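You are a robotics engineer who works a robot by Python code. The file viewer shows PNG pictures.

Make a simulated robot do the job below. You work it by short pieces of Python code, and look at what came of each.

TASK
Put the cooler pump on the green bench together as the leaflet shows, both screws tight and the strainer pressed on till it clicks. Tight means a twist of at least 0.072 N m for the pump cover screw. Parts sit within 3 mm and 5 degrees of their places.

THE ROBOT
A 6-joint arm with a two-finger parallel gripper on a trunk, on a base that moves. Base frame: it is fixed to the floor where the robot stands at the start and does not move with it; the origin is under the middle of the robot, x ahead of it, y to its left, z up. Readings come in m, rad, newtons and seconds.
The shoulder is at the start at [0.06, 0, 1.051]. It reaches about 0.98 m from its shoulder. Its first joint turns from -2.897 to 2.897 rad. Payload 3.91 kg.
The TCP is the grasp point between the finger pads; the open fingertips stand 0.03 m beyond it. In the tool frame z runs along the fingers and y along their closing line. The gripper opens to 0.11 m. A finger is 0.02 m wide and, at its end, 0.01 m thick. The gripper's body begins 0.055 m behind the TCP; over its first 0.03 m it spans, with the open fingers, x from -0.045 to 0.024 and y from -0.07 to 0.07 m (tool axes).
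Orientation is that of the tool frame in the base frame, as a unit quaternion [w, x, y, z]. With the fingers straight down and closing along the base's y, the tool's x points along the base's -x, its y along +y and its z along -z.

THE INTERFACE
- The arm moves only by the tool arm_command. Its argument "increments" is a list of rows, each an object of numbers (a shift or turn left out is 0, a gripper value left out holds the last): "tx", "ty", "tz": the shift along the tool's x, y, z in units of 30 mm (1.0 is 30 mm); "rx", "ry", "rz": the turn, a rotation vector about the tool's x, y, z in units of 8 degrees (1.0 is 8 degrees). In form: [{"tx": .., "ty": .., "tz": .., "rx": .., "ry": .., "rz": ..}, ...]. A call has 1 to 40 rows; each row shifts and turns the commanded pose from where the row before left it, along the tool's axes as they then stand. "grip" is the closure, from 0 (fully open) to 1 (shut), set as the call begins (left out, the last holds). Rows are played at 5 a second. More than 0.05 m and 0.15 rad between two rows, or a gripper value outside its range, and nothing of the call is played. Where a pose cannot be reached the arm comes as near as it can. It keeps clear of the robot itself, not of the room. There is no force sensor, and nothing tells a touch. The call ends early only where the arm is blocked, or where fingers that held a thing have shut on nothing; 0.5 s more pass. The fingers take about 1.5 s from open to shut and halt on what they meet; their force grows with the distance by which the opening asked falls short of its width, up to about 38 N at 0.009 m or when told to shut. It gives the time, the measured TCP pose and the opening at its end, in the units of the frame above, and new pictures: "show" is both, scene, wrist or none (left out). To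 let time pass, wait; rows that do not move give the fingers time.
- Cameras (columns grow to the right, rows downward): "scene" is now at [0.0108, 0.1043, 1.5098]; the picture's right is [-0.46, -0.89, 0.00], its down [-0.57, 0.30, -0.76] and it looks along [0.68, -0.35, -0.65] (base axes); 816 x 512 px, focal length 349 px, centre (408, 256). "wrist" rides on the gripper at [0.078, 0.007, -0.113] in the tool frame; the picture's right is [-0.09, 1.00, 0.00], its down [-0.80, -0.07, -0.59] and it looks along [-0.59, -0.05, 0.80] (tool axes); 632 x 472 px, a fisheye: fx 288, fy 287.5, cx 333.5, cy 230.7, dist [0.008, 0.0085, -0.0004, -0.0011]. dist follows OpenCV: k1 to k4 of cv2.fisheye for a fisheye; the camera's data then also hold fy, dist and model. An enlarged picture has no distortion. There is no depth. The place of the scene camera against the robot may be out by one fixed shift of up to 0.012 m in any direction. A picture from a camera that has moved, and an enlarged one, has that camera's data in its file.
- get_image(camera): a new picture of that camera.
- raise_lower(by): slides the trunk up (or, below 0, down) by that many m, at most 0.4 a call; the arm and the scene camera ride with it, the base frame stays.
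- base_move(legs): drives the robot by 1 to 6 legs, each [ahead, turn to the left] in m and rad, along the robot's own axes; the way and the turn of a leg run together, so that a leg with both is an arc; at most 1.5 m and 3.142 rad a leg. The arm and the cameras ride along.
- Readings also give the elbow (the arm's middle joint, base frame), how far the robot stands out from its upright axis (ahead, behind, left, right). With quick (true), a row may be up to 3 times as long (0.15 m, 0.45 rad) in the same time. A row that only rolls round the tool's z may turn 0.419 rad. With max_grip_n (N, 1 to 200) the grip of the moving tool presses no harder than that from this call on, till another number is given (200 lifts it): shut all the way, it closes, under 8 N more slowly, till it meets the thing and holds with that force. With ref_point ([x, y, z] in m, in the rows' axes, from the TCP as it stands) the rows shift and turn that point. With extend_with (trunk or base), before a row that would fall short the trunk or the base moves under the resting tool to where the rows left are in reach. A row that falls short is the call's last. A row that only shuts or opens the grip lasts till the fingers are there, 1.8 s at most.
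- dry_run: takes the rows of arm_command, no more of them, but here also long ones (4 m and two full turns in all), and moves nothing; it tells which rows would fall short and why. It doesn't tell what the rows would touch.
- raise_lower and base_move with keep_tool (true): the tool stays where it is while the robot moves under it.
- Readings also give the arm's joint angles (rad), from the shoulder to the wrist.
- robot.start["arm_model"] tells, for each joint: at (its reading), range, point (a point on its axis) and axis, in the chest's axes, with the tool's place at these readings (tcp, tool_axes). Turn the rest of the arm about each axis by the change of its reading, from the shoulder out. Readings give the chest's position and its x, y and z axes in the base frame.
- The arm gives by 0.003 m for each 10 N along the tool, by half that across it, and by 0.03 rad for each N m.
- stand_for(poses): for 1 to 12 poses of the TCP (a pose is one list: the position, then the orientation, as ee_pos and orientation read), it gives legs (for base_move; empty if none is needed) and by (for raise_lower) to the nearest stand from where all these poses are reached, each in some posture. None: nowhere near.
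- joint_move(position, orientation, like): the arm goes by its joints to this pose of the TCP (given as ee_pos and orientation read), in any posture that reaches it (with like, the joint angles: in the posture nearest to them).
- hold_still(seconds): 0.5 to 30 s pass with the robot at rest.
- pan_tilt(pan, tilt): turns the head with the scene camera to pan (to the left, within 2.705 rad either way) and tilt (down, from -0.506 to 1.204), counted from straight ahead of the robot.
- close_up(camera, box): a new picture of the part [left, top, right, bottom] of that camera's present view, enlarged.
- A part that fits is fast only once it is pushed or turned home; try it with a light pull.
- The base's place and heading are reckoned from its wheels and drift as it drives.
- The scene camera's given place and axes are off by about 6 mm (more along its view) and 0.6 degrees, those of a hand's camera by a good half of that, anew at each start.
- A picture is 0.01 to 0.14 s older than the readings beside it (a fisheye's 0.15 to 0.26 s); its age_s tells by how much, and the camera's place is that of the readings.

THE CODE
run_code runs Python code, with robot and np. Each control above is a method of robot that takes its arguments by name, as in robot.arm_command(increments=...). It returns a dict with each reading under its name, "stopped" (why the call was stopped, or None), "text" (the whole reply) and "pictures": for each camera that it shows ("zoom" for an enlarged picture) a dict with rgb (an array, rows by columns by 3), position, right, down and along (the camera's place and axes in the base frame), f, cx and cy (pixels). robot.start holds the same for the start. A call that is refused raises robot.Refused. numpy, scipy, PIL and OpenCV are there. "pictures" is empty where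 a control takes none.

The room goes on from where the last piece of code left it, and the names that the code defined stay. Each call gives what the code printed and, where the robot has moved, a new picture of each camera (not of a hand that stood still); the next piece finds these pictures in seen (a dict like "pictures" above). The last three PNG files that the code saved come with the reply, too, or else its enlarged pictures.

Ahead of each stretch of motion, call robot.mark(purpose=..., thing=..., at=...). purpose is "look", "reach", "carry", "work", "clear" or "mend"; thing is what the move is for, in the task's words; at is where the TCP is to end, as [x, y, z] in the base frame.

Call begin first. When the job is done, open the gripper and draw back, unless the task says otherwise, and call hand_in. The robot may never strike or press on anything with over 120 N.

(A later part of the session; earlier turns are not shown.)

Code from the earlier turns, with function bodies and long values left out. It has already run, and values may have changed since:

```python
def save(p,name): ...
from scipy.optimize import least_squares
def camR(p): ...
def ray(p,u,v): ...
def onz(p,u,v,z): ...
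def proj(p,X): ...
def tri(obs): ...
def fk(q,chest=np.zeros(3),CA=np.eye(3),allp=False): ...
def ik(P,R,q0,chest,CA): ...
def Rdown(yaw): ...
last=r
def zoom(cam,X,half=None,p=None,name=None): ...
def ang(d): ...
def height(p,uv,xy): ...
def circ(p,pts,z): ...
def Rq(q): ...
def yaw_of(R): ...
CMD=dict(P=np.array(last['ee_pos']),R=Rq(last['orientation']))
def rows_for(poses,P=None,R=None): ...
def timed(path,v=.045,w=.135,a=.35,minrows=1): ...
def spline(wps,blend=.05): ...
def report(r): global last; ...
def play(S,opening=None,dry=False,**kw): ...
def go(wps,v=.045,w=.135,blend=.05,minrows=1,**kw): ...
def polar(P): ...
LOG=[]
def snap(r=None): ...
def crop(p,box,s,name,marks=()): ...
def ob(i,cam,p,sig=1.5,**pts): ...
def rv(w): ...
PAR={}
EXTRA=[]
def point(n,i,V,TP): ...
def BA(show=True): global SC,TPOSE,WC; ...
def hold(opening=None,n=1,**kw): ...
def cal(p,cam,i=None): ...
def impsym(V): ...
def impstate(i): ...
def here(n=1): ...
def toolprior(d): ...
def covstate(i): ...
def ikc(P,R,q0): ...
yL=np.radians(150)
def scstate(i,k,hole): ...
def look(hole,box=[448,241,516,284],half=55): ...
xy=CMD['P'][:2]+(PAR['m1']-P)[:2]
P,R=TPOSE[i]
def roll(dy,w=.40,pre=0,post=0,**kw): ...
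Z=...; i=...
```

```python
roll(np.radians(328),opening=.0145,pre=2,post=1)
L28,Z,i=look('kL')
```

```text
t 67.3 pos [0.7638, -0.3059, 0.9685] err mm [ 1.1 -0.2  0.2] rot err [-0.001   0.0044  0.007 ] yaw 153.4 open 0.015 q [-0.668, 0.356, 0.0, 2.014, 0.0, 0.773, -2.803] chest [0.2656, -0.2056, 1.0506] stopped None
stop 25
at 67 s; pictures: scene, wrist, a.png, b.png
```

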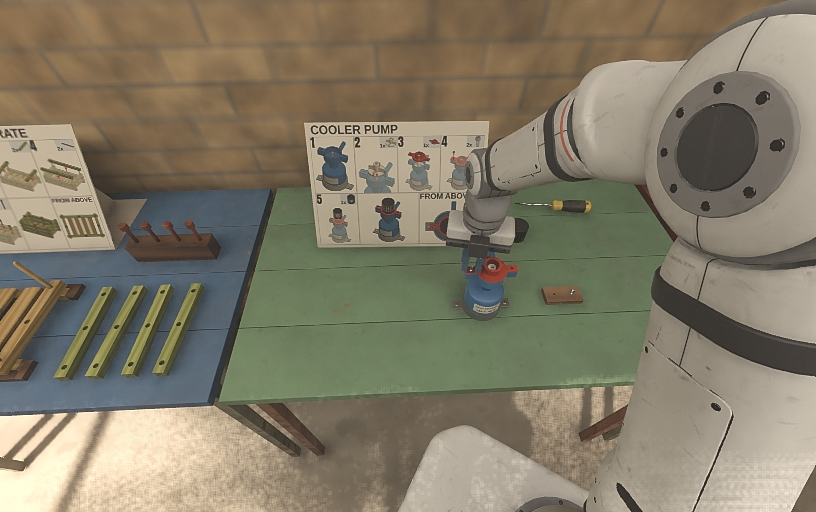

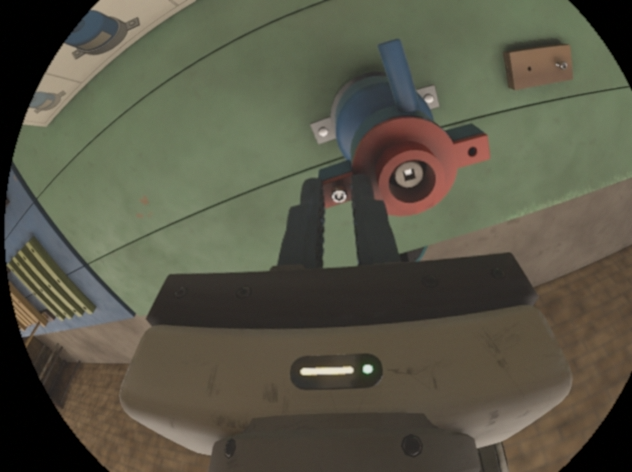

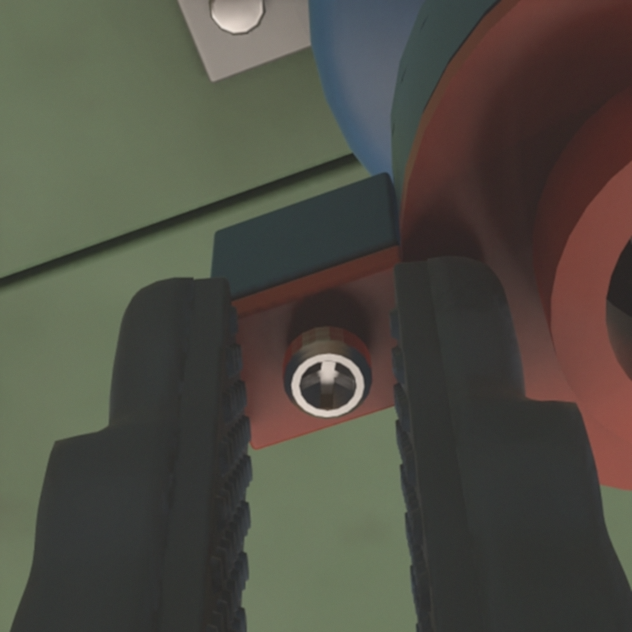

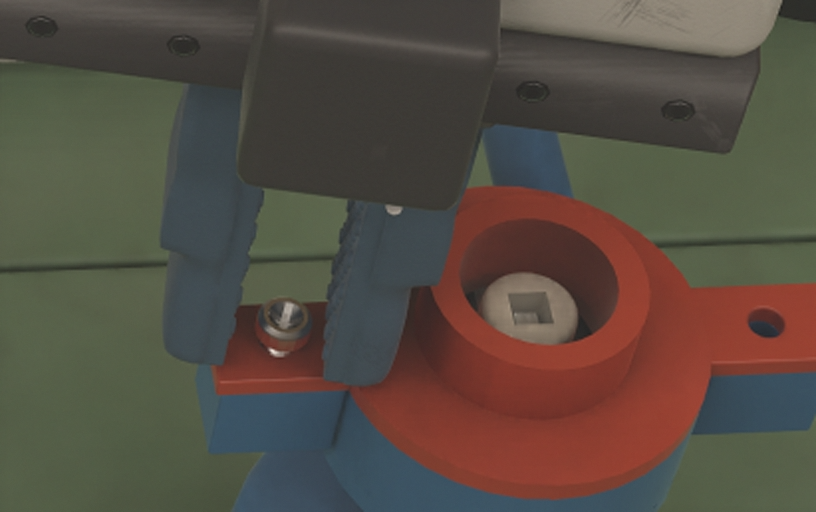

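```python
print(height(cal(Z['s'],'s'),(286,314.5),PAR['m1']))
def stroke(xy,z,deg=328,n=20,back=True,w=.4):
    play(np.array([(*xy,z,CMD['yaw'])]*4),opening=0.,max_grip_n=n)
    assert .006<last['opening']<.0095
    roll(np.radians(-deg),w=w,post=1)
    e=robot.close_up(camera='wrist',box=[312,175,364,214])['pictures']['zoom'];save(e,'c.png')
    if back: roll(np.radians(deg),opening=.0145,pre=2,post=1)
    return e
xy=xy+[-.0009,0]
E2=stroke(xy,.9683)
L29,Z,i=look('kL')
```

```text
(np.float64(0.9431175786917372), np.float64(4.647813768737142e-05))
t 68.9 pos [0.7618, -0.3072, 0.9689] err mm [-0.  -1.5  0.6] rot err [0.0024 0.0015 0.0007] yaw 153.04 open 0.0081 q [-0.665, 0.353, 0.0, 2.018, 0.002, 0.773, -2.8] chest [0.2654, -0.2056, 1.0507] stopped None
t 72.5 pos [0.7623, -0.3058, 0.9679] err mm [ 0.5 -0.1 -0.4] rot err [-0.0043  0.0078 -0.0052] yaw -175.3 open 0.0081 q [-0.668, 0.356, 0.0, 2.016, -0.005, 0.777, 2.937] chest [0.2656, -0.2059, 1.0506] stopped None
t 77.0 pos [0.7615, -0.3056, 0.9689] err mm [-0.3  0.1  0.6] rot err [0.    0.    0.005] yaw 153.29 open 0.015 q [-0.668, 0.351, 0.0, 2.019, -0.002, 0.771, -2.796] chest [0.2655, -0.2056, 1.0506] stopped None
stop 26
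at 77 s; pictures: scene, wrist, c.png, a.png, b.png
```

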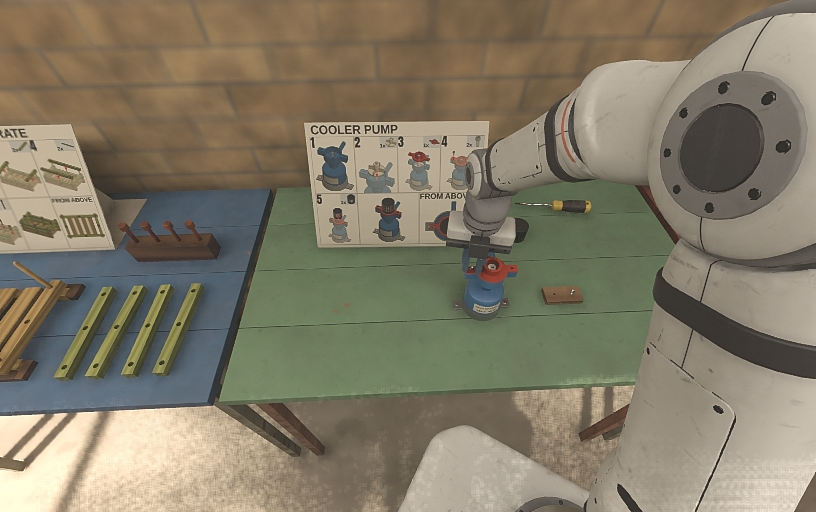

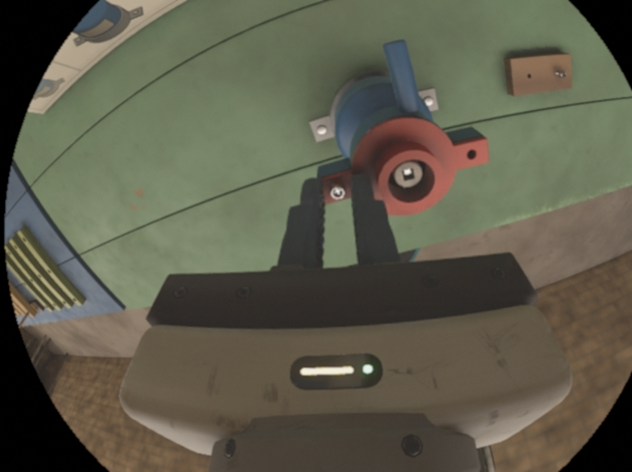

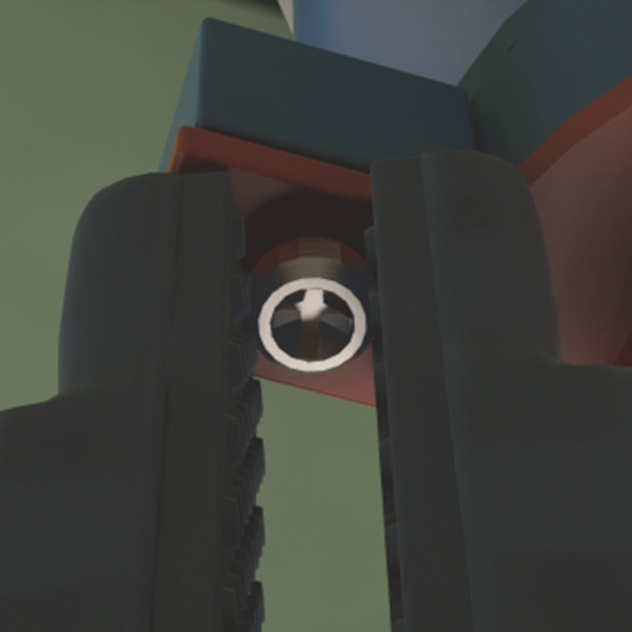

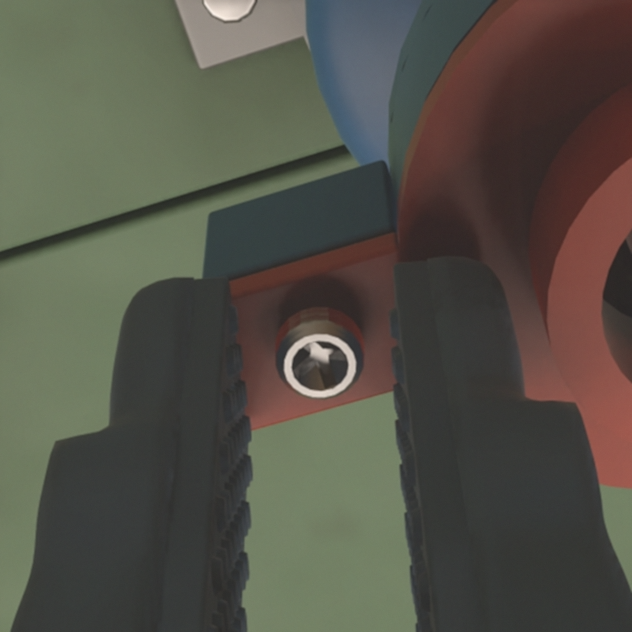

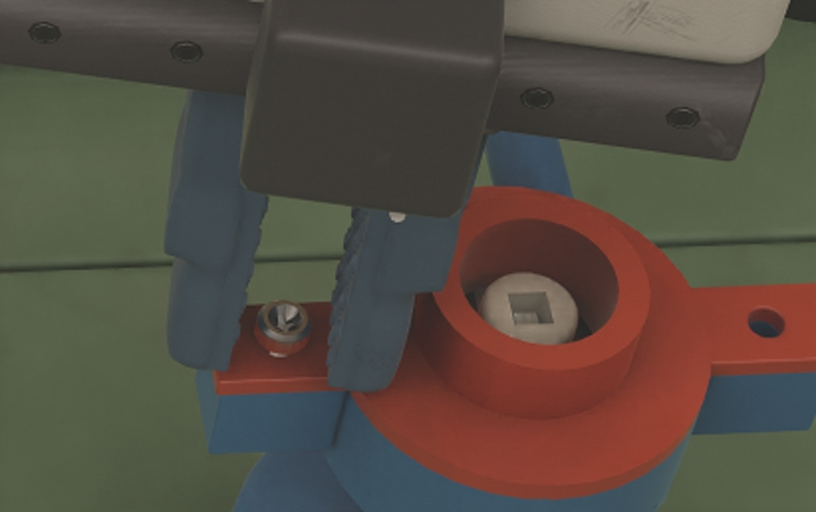

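```python
print(height(cal(Z['s'],'s'),(285,317),PAR['m1']))
xy=xy+[.0003,-.0001]
E3=stroke(xy,.9678)
L30,Z,i=look('kL')
```

```text
(np.float64(0.9423989222727802), np.float64(0.00011152449882380901))
t 78.6 pos [0.7615, -0.3058, 0.9686] err mm [-0.6 -0.   0.8] rot err [0.0005 0.0019 0.0031] yaw 153.18 open 0.008 q [-0.667, 0.351, 0.0, 2.019, 0.002, 0.773, -2.8] chest [0.2654, -0.2058, 1.0506] stopped None
t 82.6 pos [0.7613, -0.3066, 0.9675] err mm [-0.8 -0.8 -0.3] rot err [-0.0003  0.008   0.0028] yaw -174.84 open 0.008 q [-0.667, 0.353, 0.0, 2.019, -0.002, 0.773, 2.929] chest [0.2656, -0.2056, 1.0506] stopped None
t 86.9 pos [0.7619, -0.3051, 0.9708] err mm [-0.2  0.7  3. ] rot err [-0.001   0.0044  0.007 ] yaw 153.4 open 0.0146 q [-0.67, 0.351, 0.0, 2.016, -0.003, 0.78, -2.796] chest [0.2655, -0.2056, 1.0506] stopped None
stop 27
at 87 s; pictures: scene, wrist, c.png, a.png, b.png
```

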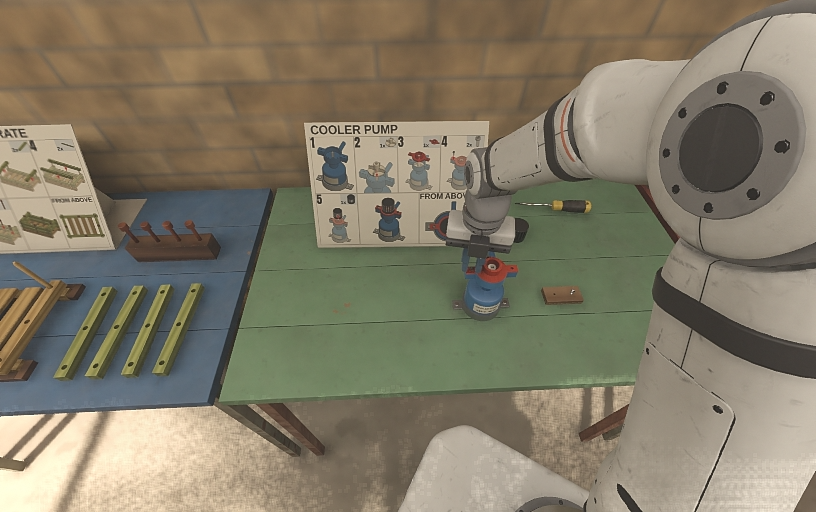

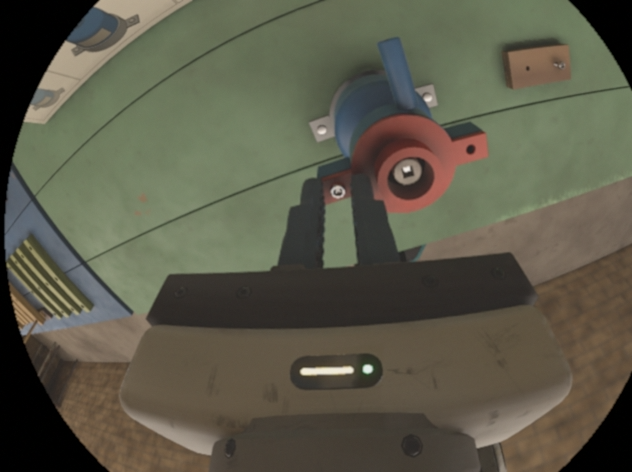

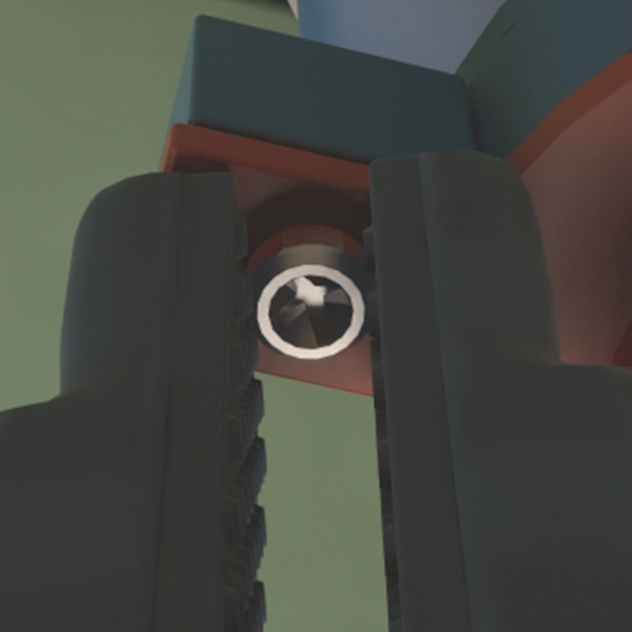

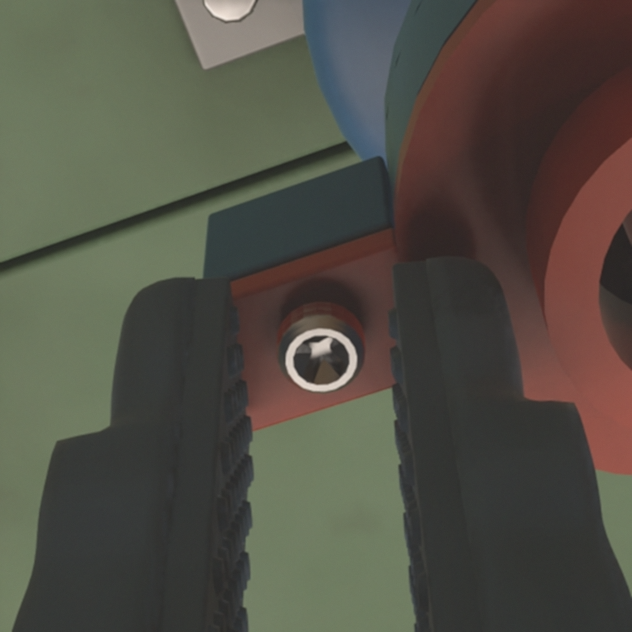

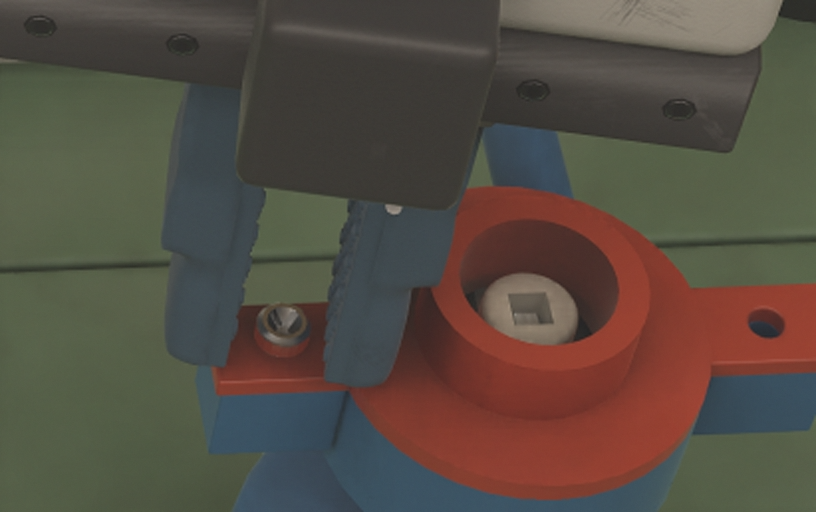

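```python
def quick(L,spts,wpts):
    """tool pose from known tool marks (scene) and known world points (wrist)"""
    P0,R0=toolprior(L);ps=cal(L['Z']['s'],'s');pw=cal(L['Z']['w'],'w')
    def f(x):
        P=P0+x[:3];R=rv(x[3:])@R0;o=[x[:3]/.0008,x[3:]/.002]
        for n,uv in spts.items(): o.append((proj(ps,P+R@PAR[n])[0]-uv)/1.)
        for X,uv in wpts: o.append((proj(pw,R.T@(X-P))[0]-uv)/1.5)
        return np.concatenate(o)
    s=least_squares(f,np.zeros(6),x_scale=.001);P=P0+s.x[:3]
    print('true',P,'true-cmd',(P-CMD['P'])*1e3,'tips above cover',round((P[2]-.03-PAR['kL'][2])*1e3,2),'res',np.abs(s.fun[6:]).max().round(1));return P
zh=height(cal(Z['s'],'s'),(284,320),PAR['m1'])[0];print(zh)
P=quick(L30,dict(t_b1=(678.5,109.5),t_b2=(533,90),t_b3=(182.5,44.5),t_b4=(40,26)),[(np.r_[PAR['m1'][:2],zh],(321.5,360))]);print(P-PAR['m1'])
```

```text
0.9415472979020402
true [ 0.7619 -0.3055  0.9693] true-cmd [-0.2169  0.2865  1.5078] tips above cover 2.76 res 4.7
[-0.0001  0.0006  0.0254]
at 87 s; pictures: none, as the robot has not moved
```

```python
xy=xy+[0,-.0002]
play(np.array([(*xy,.9668,CMD['yaw'])]*2))
E4=stroke(xy,.9668)
L31,Z,i=look('kL')
```

```text
t 88.0 pos [0.7622, -0.3064, 0.9668] err mm [ 0.1 -0.4  0. ] rot err [-0.001   0.0044  0.0031] yaw 153.18 open 0.0146 q [-0.667, 0.356, 0.0, 2.018, -0.003, 0.773, -2.796] chest [0.2655, -0.2056, 1.0506] stopped None
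t 89.8 pos [0.7624, -0.3062, 0.9666] err mm [ 0.3 -0.2 -0.2] rot err [-0.0005  0.0063  0.0031] yaw 153.18 open 0.008 q [-0.667, 0.356, 0.0, 2.016, -0.002, 0.775, -2.796] chest [0.2656, -0.2056, 1.0506] stopped None
t 93.4 pos [0.7623, -0.307, 0.9675] err mm [ 0.2 -1.   0.7] rot err [ 0.0002 -0.004   0.0008] yaw -174.96 open 0.008 q [-0.667, 0.353, 0.0, 2.025, 0.0, 0.761, 2.93] chest [0.2658, -0.2057, 1.0506] stopped None
t 97.7 pos [0.7631, -0.3054, 0.9682] err mm [1.  0.6 1.4] rot err [-0.0034  0.0029  0.005 ] yaw 153.29 open 0.0148 q [-0.668, 0.354, 0.0, 2.018, -0.002, 0.773, -2.8] chest [0.2657, -0.2057, 1.0506] stopped None
stop 28
at 98 s; pictures: scene, wrist, c.png, a.png, b.png
```

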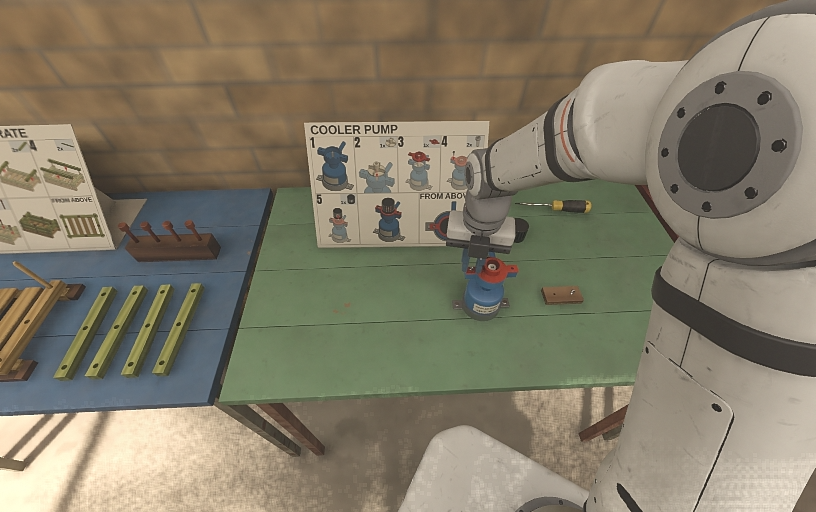

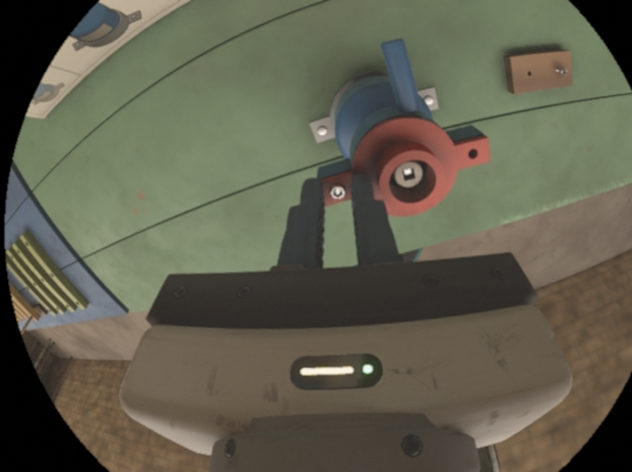

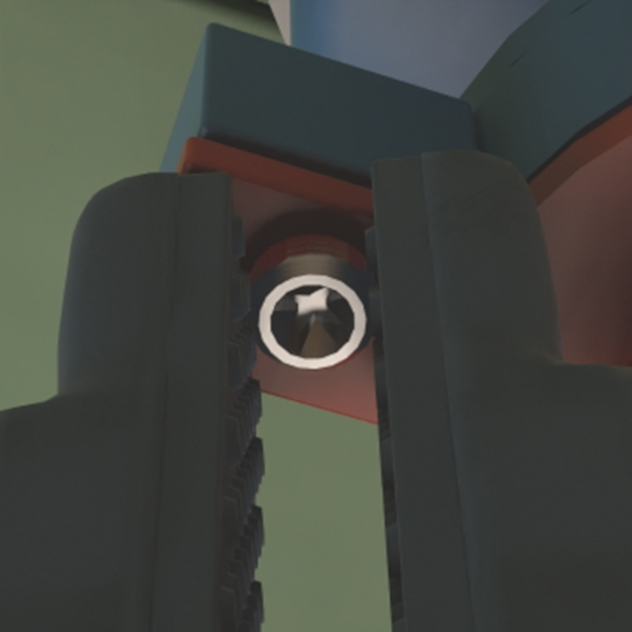

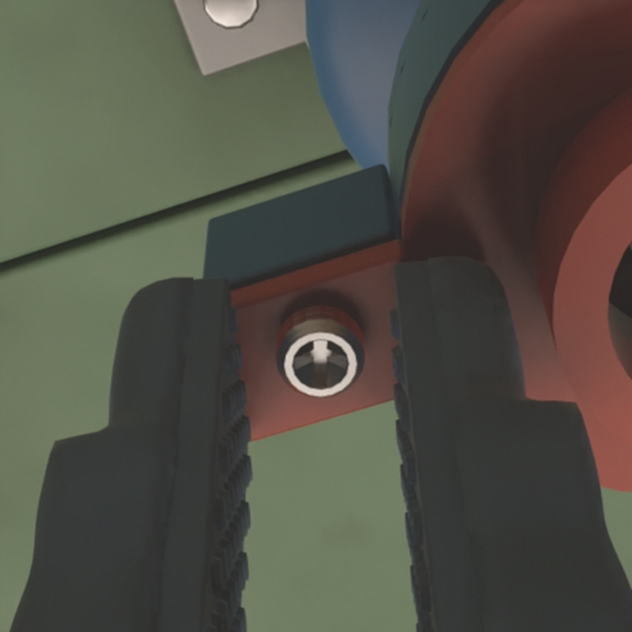

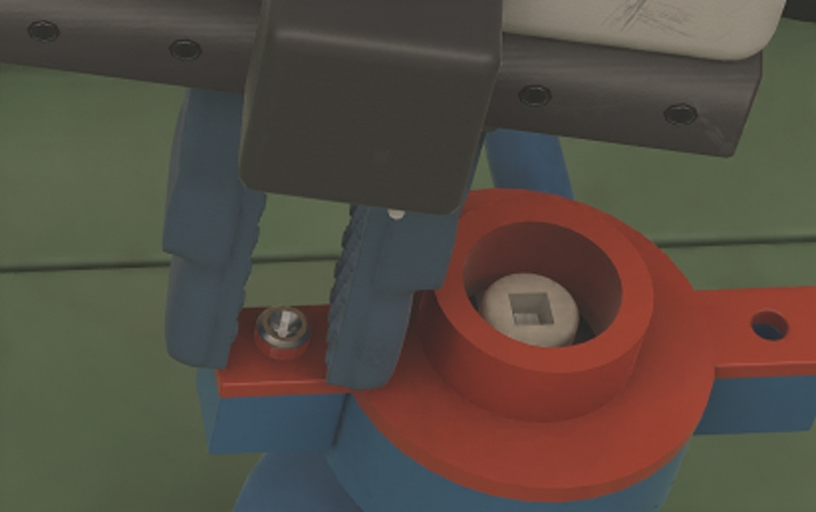

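```python
print(height(cal(Z['s'],'s'),(283.5,323),PAR['m1']))
XY1=xy.copy()
s=PAR['sR'].copy();ys=np.radians(122);y0=CMD['yaw']
robot.mark(purpose='clear',thing='first screw',at=[*xy,.995])
go([(*xy,.992,y0)],v=.02)
robot.mark(purpose='reach',thing='second screw',at=[s[0],s[1],.851])
go([(xy[0],xy[1]-.01,1.02,y0-.02),(.727,-.47,1.0,ys+.15),(s[0],s[1],.92,ys),(s[0],s[1],.864,ys)],opening=.026,blend=.05,v=.04)
L32=snap();Z=L32['Z'];i=len(LOG)-1
Z['w']=zoom('wrist',s+[0,0,.005],half=75,p=L32['W'],name='a.png')
Z['s']=zoom('scene',(.7066,-.555,.845),half=40,p=L32['S'],name='b.png')
Z['p']=robot.close_up(camera='scene',box=[456,246,528,291])['pictures']['zoom'];save(Z['p'],'c.png')
```

```text
(np.float64(0.9407248825035608), np.float64(0.00012519109129493263))
t 99.3 pos [0.7635, -0.3069, 0.992] err mm [ 1.4 -0.9  0. ] rot err [-0.0015  0.0024  0.0007] yaw 153.04 open 0.0148 q [-0.667, 0.316, 0.0, 1.993, -0.002, 0.834, -2.794] chest [0.2656, -0.2055, 1.0506] stopped None
t 101.9 pos [0.71, -0.5521, 0.866] err mm [-0.8 -1.   2. ] rot err [-0.001  -0.0017  0.0045] yaw 122.26 open 0.0261 q [-0.147, 0.62, 0.0, 1.922, -0.002, 0.6, -2.777] chest [0.2656, -0.2058, 1.0507] stopped None
at 102 s; pictures: scene, wrist, a.png, b.png, c.png
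```

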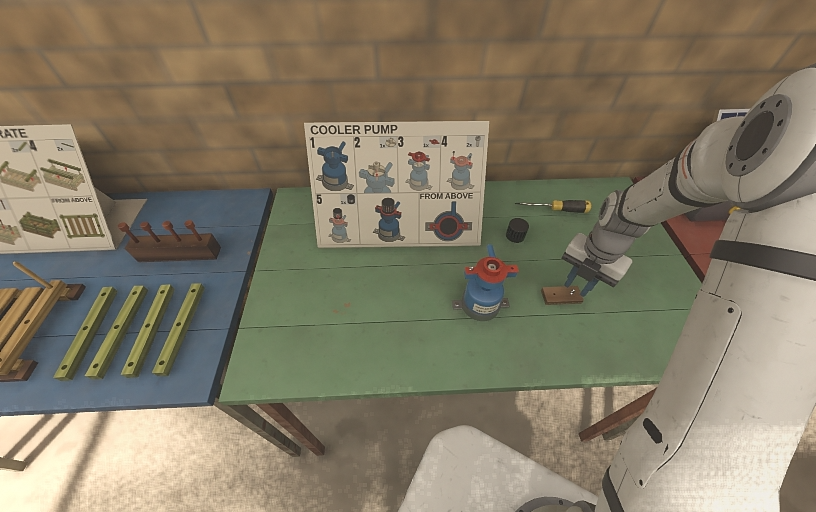

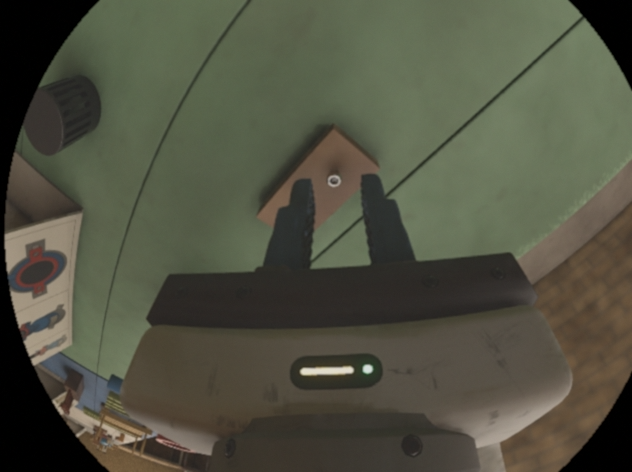

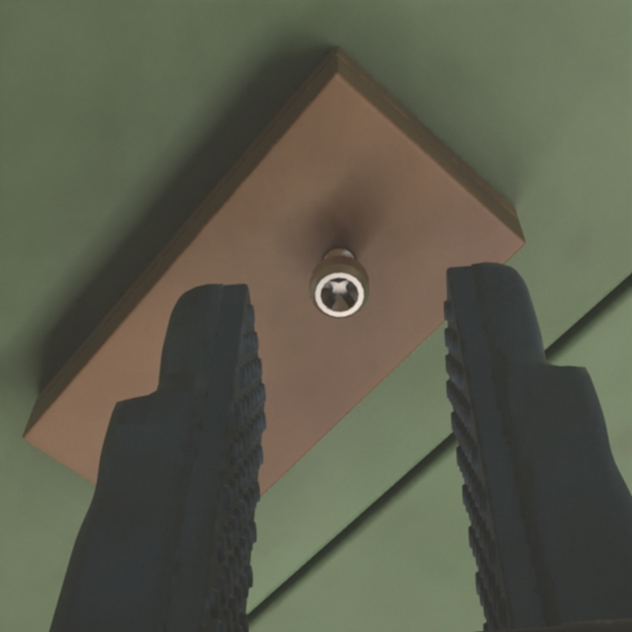

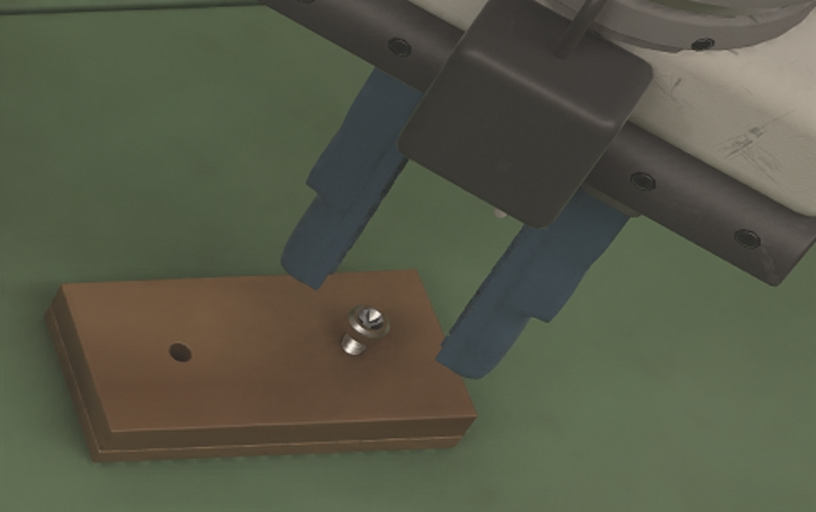

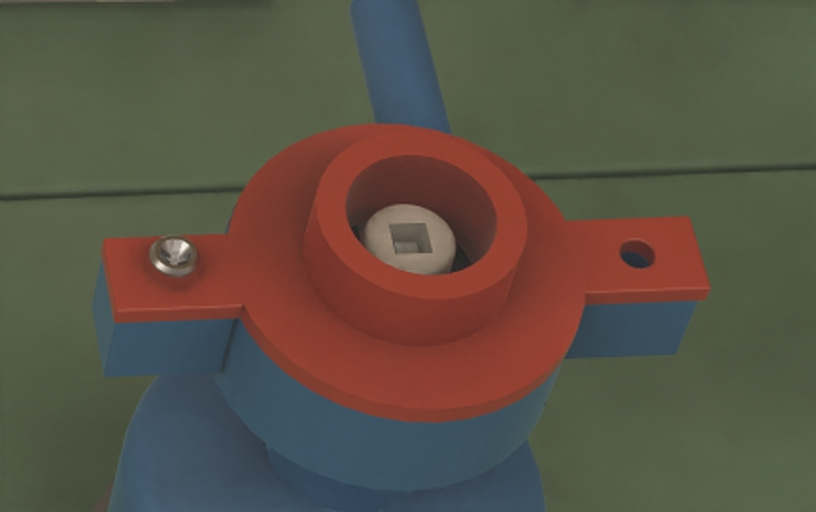

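```python
ob(i,'w',Z['w'],sig=2.5,sR=(339.5,295),bBR=(338,73),bFR=(526,241),bBL=(23,437))
ob(i,'s',Z['s'],sR=(371,318),bBL=(63,284),bBR=(418,270),bFR=(477,416),bFL=(112,431),t_b1=(747.5,239),t_b2=(643,181.5),t_b3=(399.5,46.5))
ob(27,'s',L30['Z']['s'],t_b1=(678.5,109.5),t_b2=(533,90),t_b3=(182.5,44.5),t_b4=(40,26))
BA(show=['sR']);P,R=TPOSE[i]
print('true-cmd',(P-CMD['P'])*1e3,'screw in tool',R.T@(PAR['sR']-P));d=P+R@[0,0,.03]-PAR['sR'];print(d)
p=cal(Z['p'],'s');print((onz(p,637.5,254,PAR['kR'][2])-PAR['hR'])*1e3,(PAR['kR']-PAR['hR'])*1e3,(PAR['m1']-PAR['hL'])*1e3)
assert np.linalg.norm(d[:2])<.003
xy=CMD['P'][:2]-d[:2]*.8
play(np.vstack([timed(spline([(*xy,.859,ys),(*xy,.8497,ys)],.003),v=.007),[(*xy,.8497,ys)]]))
L33=snap();Z=L33['Z'];i=len(LOG)-1
Z['w']=robot.close_up(camera='wrist',box=[282,145,392,227])['pictures']['zoom'];save(Z['w'],'a.png')
Z['s']=zoom('scene',(.7066,-.555,.845),half=40,p=L32['S'],name='b.png')
```

```text
rms 0.46 big [(0, 's', 'f_mf', array([2.3, 0.9])), (4, 'w', 't_hub2', array([ 2.4, -0.1]))]
sR [ 0.7111 -0.5513  0.825 ] [0.28 0.28 0.63]
true-cmd [-1.6586 -0.2662  1.9441] screw in tool [ 0.0009 -0.0016  0.0409]
[-0.0018 -0.0001  0.0109]
[-0.8582  0.109   3.6197] [-0.242   0.2367  3.6197] [ 0.2121 -0.3111 11.1397]
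t 103.0 pos [0.7121, -0.5513, 0.8499] err mm [-0.2 -0.3  0.2] rot err [-0.0017  0.001   0.0045] yaw 122.26 open 0.0261 q [-0.15, 0.651, 0.0, 1.915, -0.002, 0.574, -2.773] chest [0.2656, -0.2057, 1.0506] stopped None
at 103 s; pictures: scene, wrist, a.png, b.png
```

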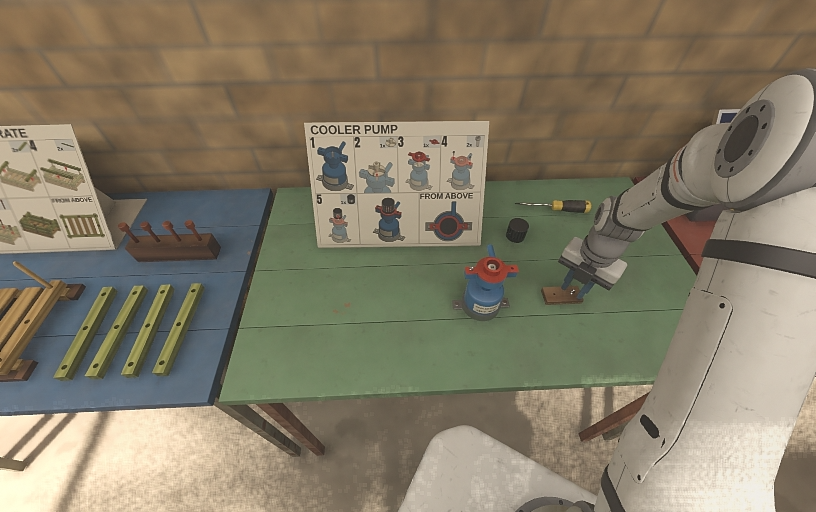

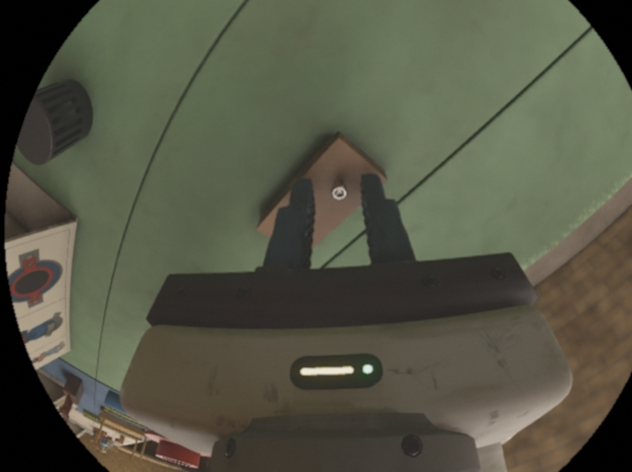

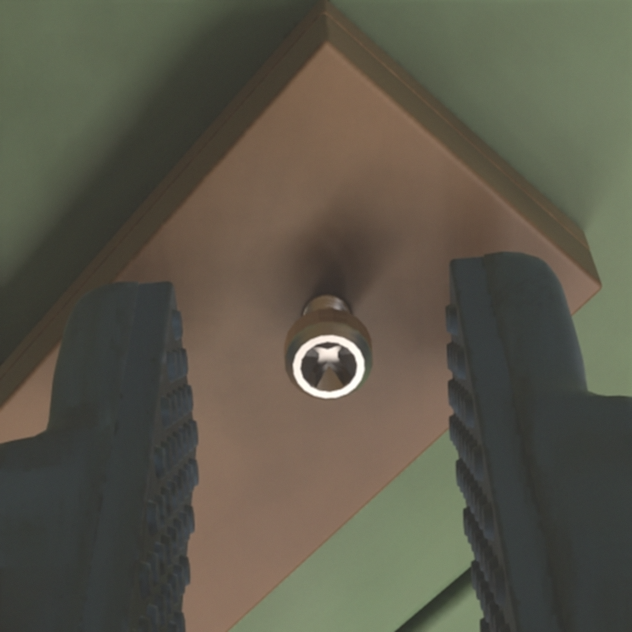

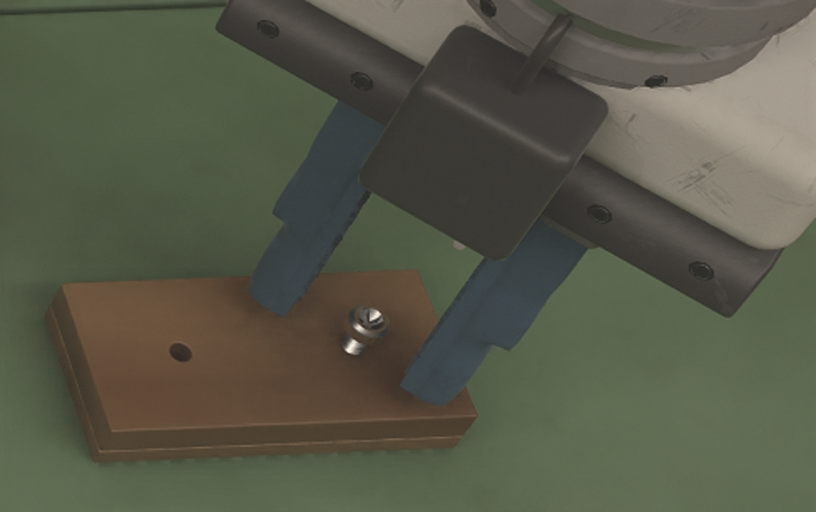

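```python
ob(i,'w',Z['w'],sR=(329,367.5),bBR=(328,41),bFR=(602,286))
ob(i,'s',Z['s'],sR=(371,318),bBL=(63,284),bFR=(477,416),t_b1=(701,271),t_b2=(598.5,214),t_b3=(361,81),t_b4=(268,29))
BA(show=['sR']);P,R=TPOSE[i]
print('true-cmd',(P-CMD['P'])*1e3,'screw in tool',R.T@(PAR['sR']-P));d=P+R@[0,0,.03]-PAR['sR'];print(d)
```

```text
rms 0.46 big [(0, 's', 'f_mf', array([2.4, 1. ])), (4, 'w', 't_hub2', array([ 2.4, -0.1]))]
sR [ 0.7112 -0.5516  0.8247] [0.25 0.26 0.62]
true-cmd [-0.3946  0.3576  1.1347] screw in tool [0.0003 0.0011 0.0261]
[ 0.0007  0.0009 -0.0039]
at 103 s; pictures: none, as the robot has not moved
```

```python
xy=xy+[-.0006,-.0006]
play(np.array([(*xy,.849,ys)]*6),opening=0.,max_grip_n=20)
assert .006<last['opening']<.0095
h=np.array([.7415,-.3853]);yR=np.radians(142.5)
robot.mark(purpose='carry',thing='second screw',at=[h[0],h[1],.970])
A=np.array([(*xy,z,ys) for z in (.853,.859,.868)])
sv=dict(CMD);CMD['P']=A[-1,:3].copy()
B=timed(spline([(*xy,.96,ys+.05),(.728,-.45,1.03,np.radians(135)),(h[0],h[1],1.03,yR),(h[0],h[1],.9865,yR)],.045),v=.04);CMD.update(sv)
play(np.vstack([A,B,B[-1:]]))
BOXR=[470,241,538,284]
L34,Z,i=look('kR',BOXR)
Z['w2']=zoom('wrist',PAR['shaft'],half=80,p=L34['W'],name='c.png')
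```

```text
t 104.3 pos [0.7117, -0.5516, 0.8497] err mm [-0.   0.   0.7] rot err [-0.0017  0.001   0.0045] yaw 122.26 open 0.0081 q [-0.15, 0.653, 0.0, 1.915, -0.002, 0.574, -2.773] chest [0.2656, -0.2057, 1.0506] stopped None
t 107.3 pos [0.7453, -0.3861, 0.9855] err mm [ 3.8 -0.8 -1. ] rot err [-0.0025 -0.0013  0.0034] yaw 142.7 open 0.0081 q [-0.49, 0.319, 0.0, 2.009, -0.002, 0.81, -2.791] chest [0.2655, -0.2057, 1.0507] stopped None
stop 31
at 107 s; pictures: scene, wrist, a.png, b.png, c.png
```

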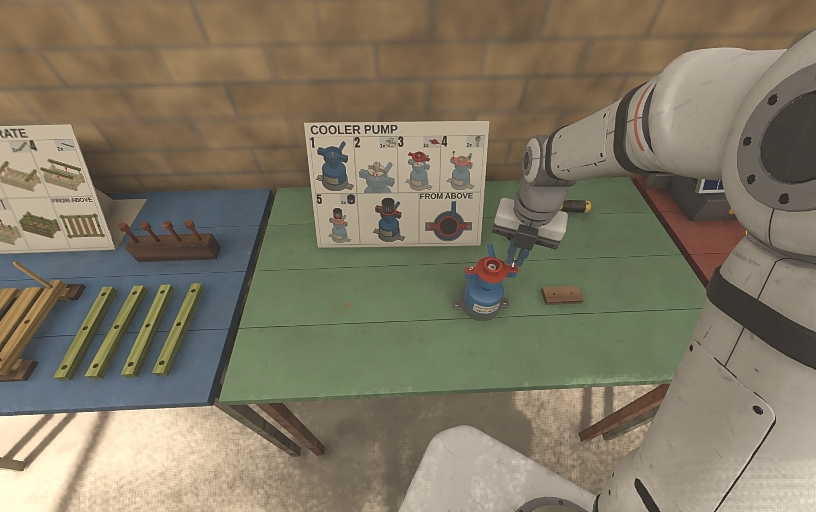

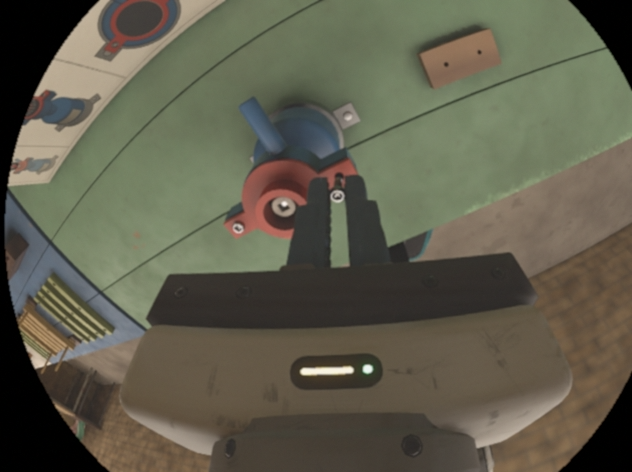

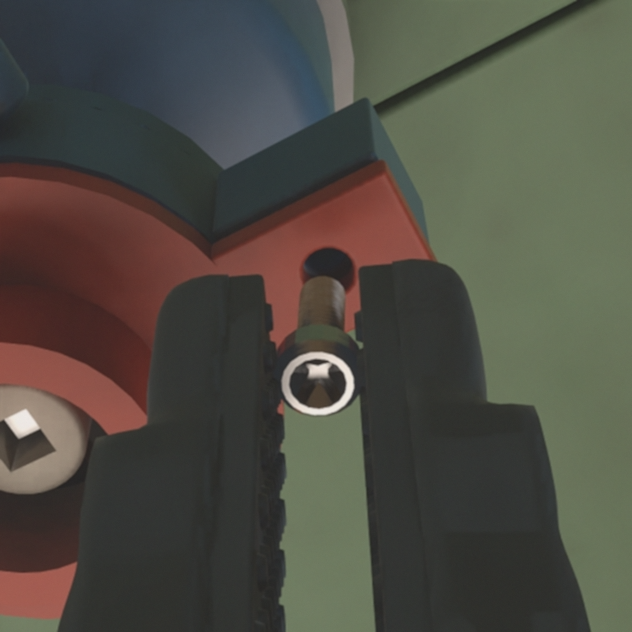

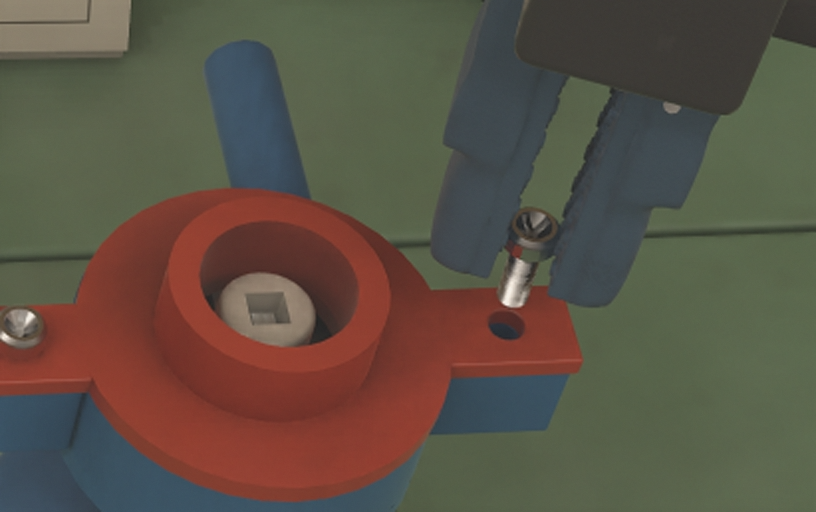

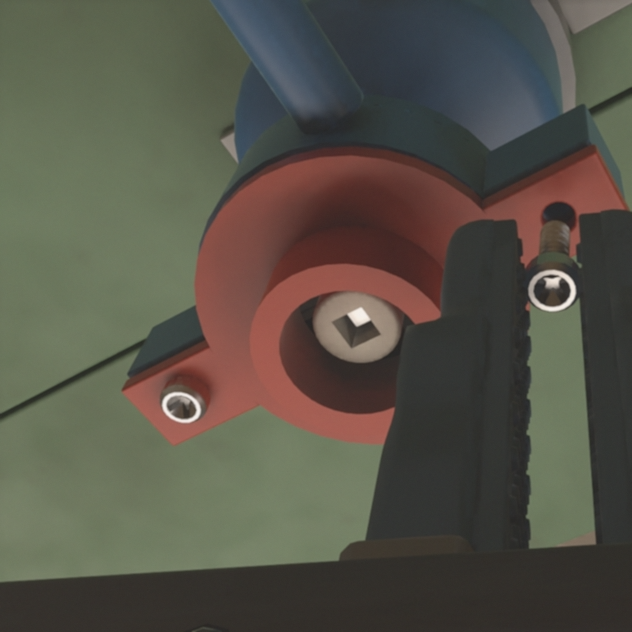

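```python
ob(i,'w',Z['w'],kR2=(327.5,272),t_head2=(318.5,383.5),eRB=(384,166),eRi=(213,259))
ob(i,'w',Z['w'],sig=2.5,t_tip2=(323,295))
ob(i,'w',Z['w2'],hubS=(356.5,328),m1b=(181.5,406))
ob(i,'s',Z['s'],kR2=(506.5,324.5),hubS=(267.5,308),t_head2=(536,224),t_tip2=(514,297),m1b=(20,322.5))
PAR['kR2']=PAR['kR'].copy();PAR['eRB']=PAR['kR'].copy();PAR['eRi']=PAR['kR'].copy();PAR['m1b']=PAR['m1'].copy()
EXTRA.append(lambda V:[(V['eRB'][2]-V['kR'][2])/.0002,(V['eRi'][2]-V['kR'][2])/.0002,(V['kR2'][2]-V['kR'][2])/.0001])
BA(show=['kR2','hR','t_head2','t_tip2','m1b']);scstate(i,2,'kR2');scstate(i,2,'hR')
```

```text
rms 0.46 big [(0, 's', 'f_mf', array([2.3, 1. ])), (4, 'w', 't_hub2', array([ 2.4, -0.1]))]
hR [ 0.742  -0.3853  0.9327] [0.24 0.19 0.64]
kR2 [ 0.7415 -0.3854  0.9361] [0.27 0.27 0.64]
t_head2 [-0.0007 -0.0001  0.0251] [0.37 0.16 0.82]
t_tip2 [-0.0007  0.0008  0.0445] [0.38 0.22 0.86]
m1b [ 0.7625 -0.3062  0.9401] [0.32 0.3  0.71]
true-cmd [1.7127 0.1552 0.7766] tip-hole [0.7009 0.0474 6.6527] head-hole [ 1.1926  0.7614 26.0139] len 0.019380576933836095
true-cmd [1.7127 0.1552 0.7766] tip-hole [ 0.2615 -0.1284 10.0457] head-hole [ 0.7532  0.5856 29.4069] len 0.019380576933836095
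at 107 s; pictures: none, as the robot has not moved
```

```python
xy=CMD['P'][:2]+[0,0]
play(np.array([(*xy,z,yR) for z in (.985,.9825,.981,.981,.981)]))
L35,Z,i=look('kR',BOXR)
```

```text
t 108.4 pos [0.7428, -0.3853, 0.9808] err mm [ 1.3  0.  -0.2] rot err [-0.0006 -0.0019  0.0034] yaw 142.7 open 0.0081 q [-0.489, 0.326, 0.0, 2.018, -0.002, 0.796, -2.793] chest [0.2655, -0.2056, 1.0506] stopped None
stop 32
at 108 s; pictures: scene, wrist, a.png, b.png
```

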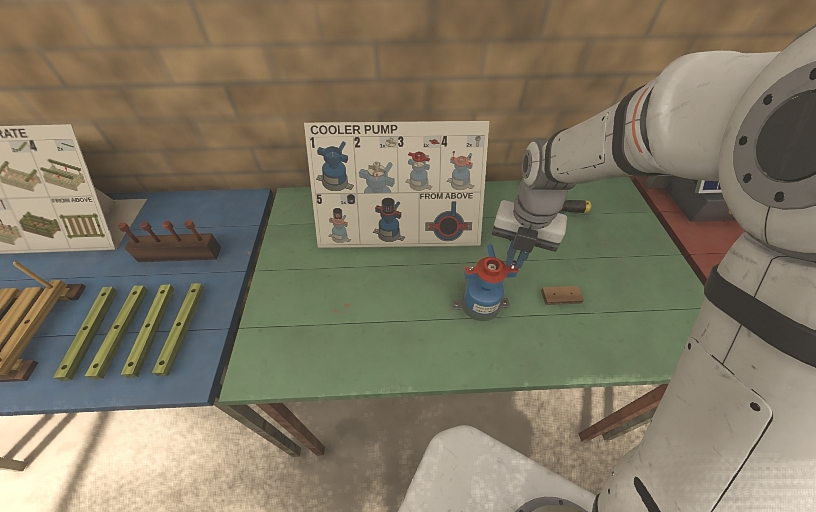

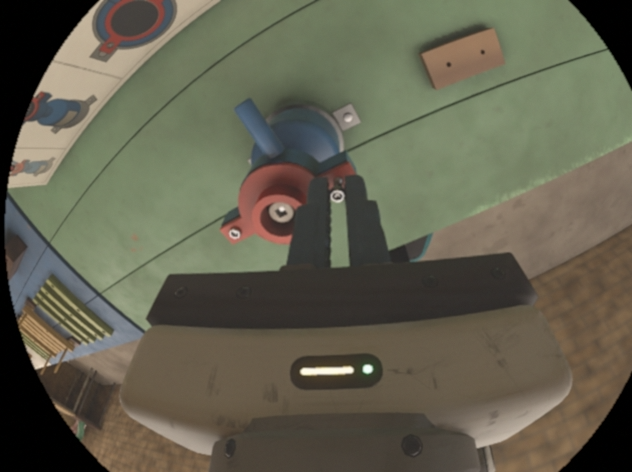

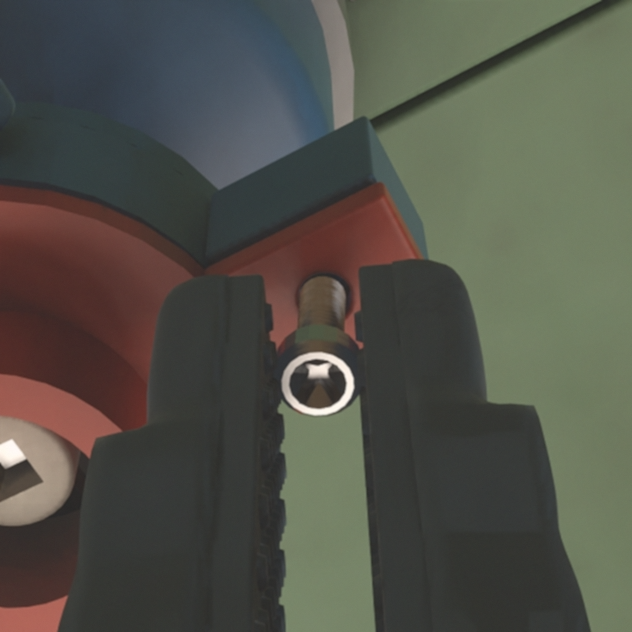

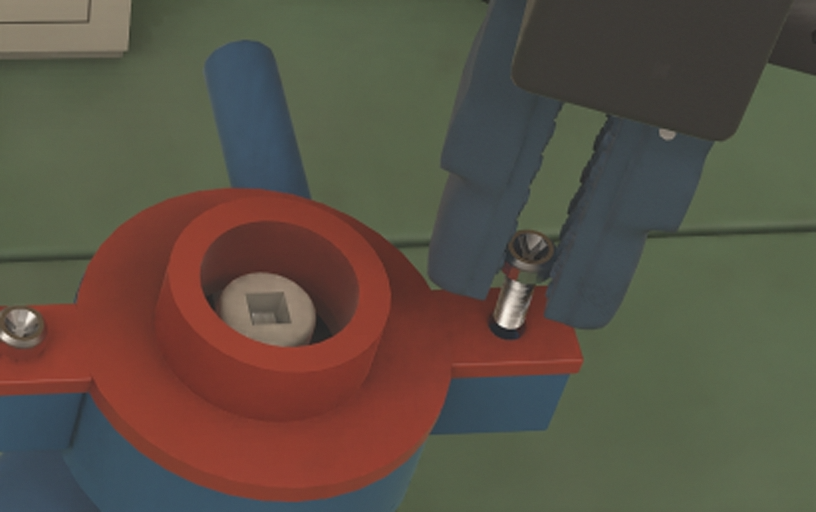

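```python
ob(i,'w',Z['w'],kR2=(324.5,297.5),t_head2=(318.5,383.5),eRB=(383.5,188))
ob(i,'s',Z['s'],kR2=(506.5,324.5),hubS=(267.5,308),t_head2=(532,246.5),t_tip2=(510,319.5))
BA(show=[]);scstate(i,2,'kR2');scstate(i,2,'hR')
zs=[.9795,.978,.9765,.975,.973,.971,.969,.968,.968];xy2=xy+[-.0001,-.0005]
play(np.array([(*(xy+(xy2-xy)*np.clip((.976-z)/.007,0,1)),z,yR) for z in zs]));xy=xy2
L36,Z,i=look('kR',BOXR);L36['contact']=True
```

```text
rms 0.46 big [(0, 's', 'f_mf', array([2.3, 0.9])), (4, 'w', 't_hub2', array([ 2.4, -0.1]))]
true-cmd [ 1.1214 -0.0925  0.0253] tip-hole [ 0.3998 -0.4762  0.7336] head-hole [ 0.9714  0.255  20.151 ] len 0.019439570818374868
true-cmd [ 1.1214 -0.0925  0.0253] tip-hole [-0.1856 -0.5937  4.1994] head-hole [ 0.3859  0.1375 23.6168] len 0.019439570818374868
t 110.3 pos [0.7419, -0.3858, 0.9688] err mm [0.5 0.  0.8] rot err [ 0.0006 -0.0044  0.0034] yaw 142.7 open 0.0081 q [-0.485, 0.346, 0.0, 2.028, 0.002, 0.764, -2.798] chest [0.2657, -0.2054, 1.0507] stopped None
stop 33
at 110 s; pictures: scene, wrist, a.png, b.png
```

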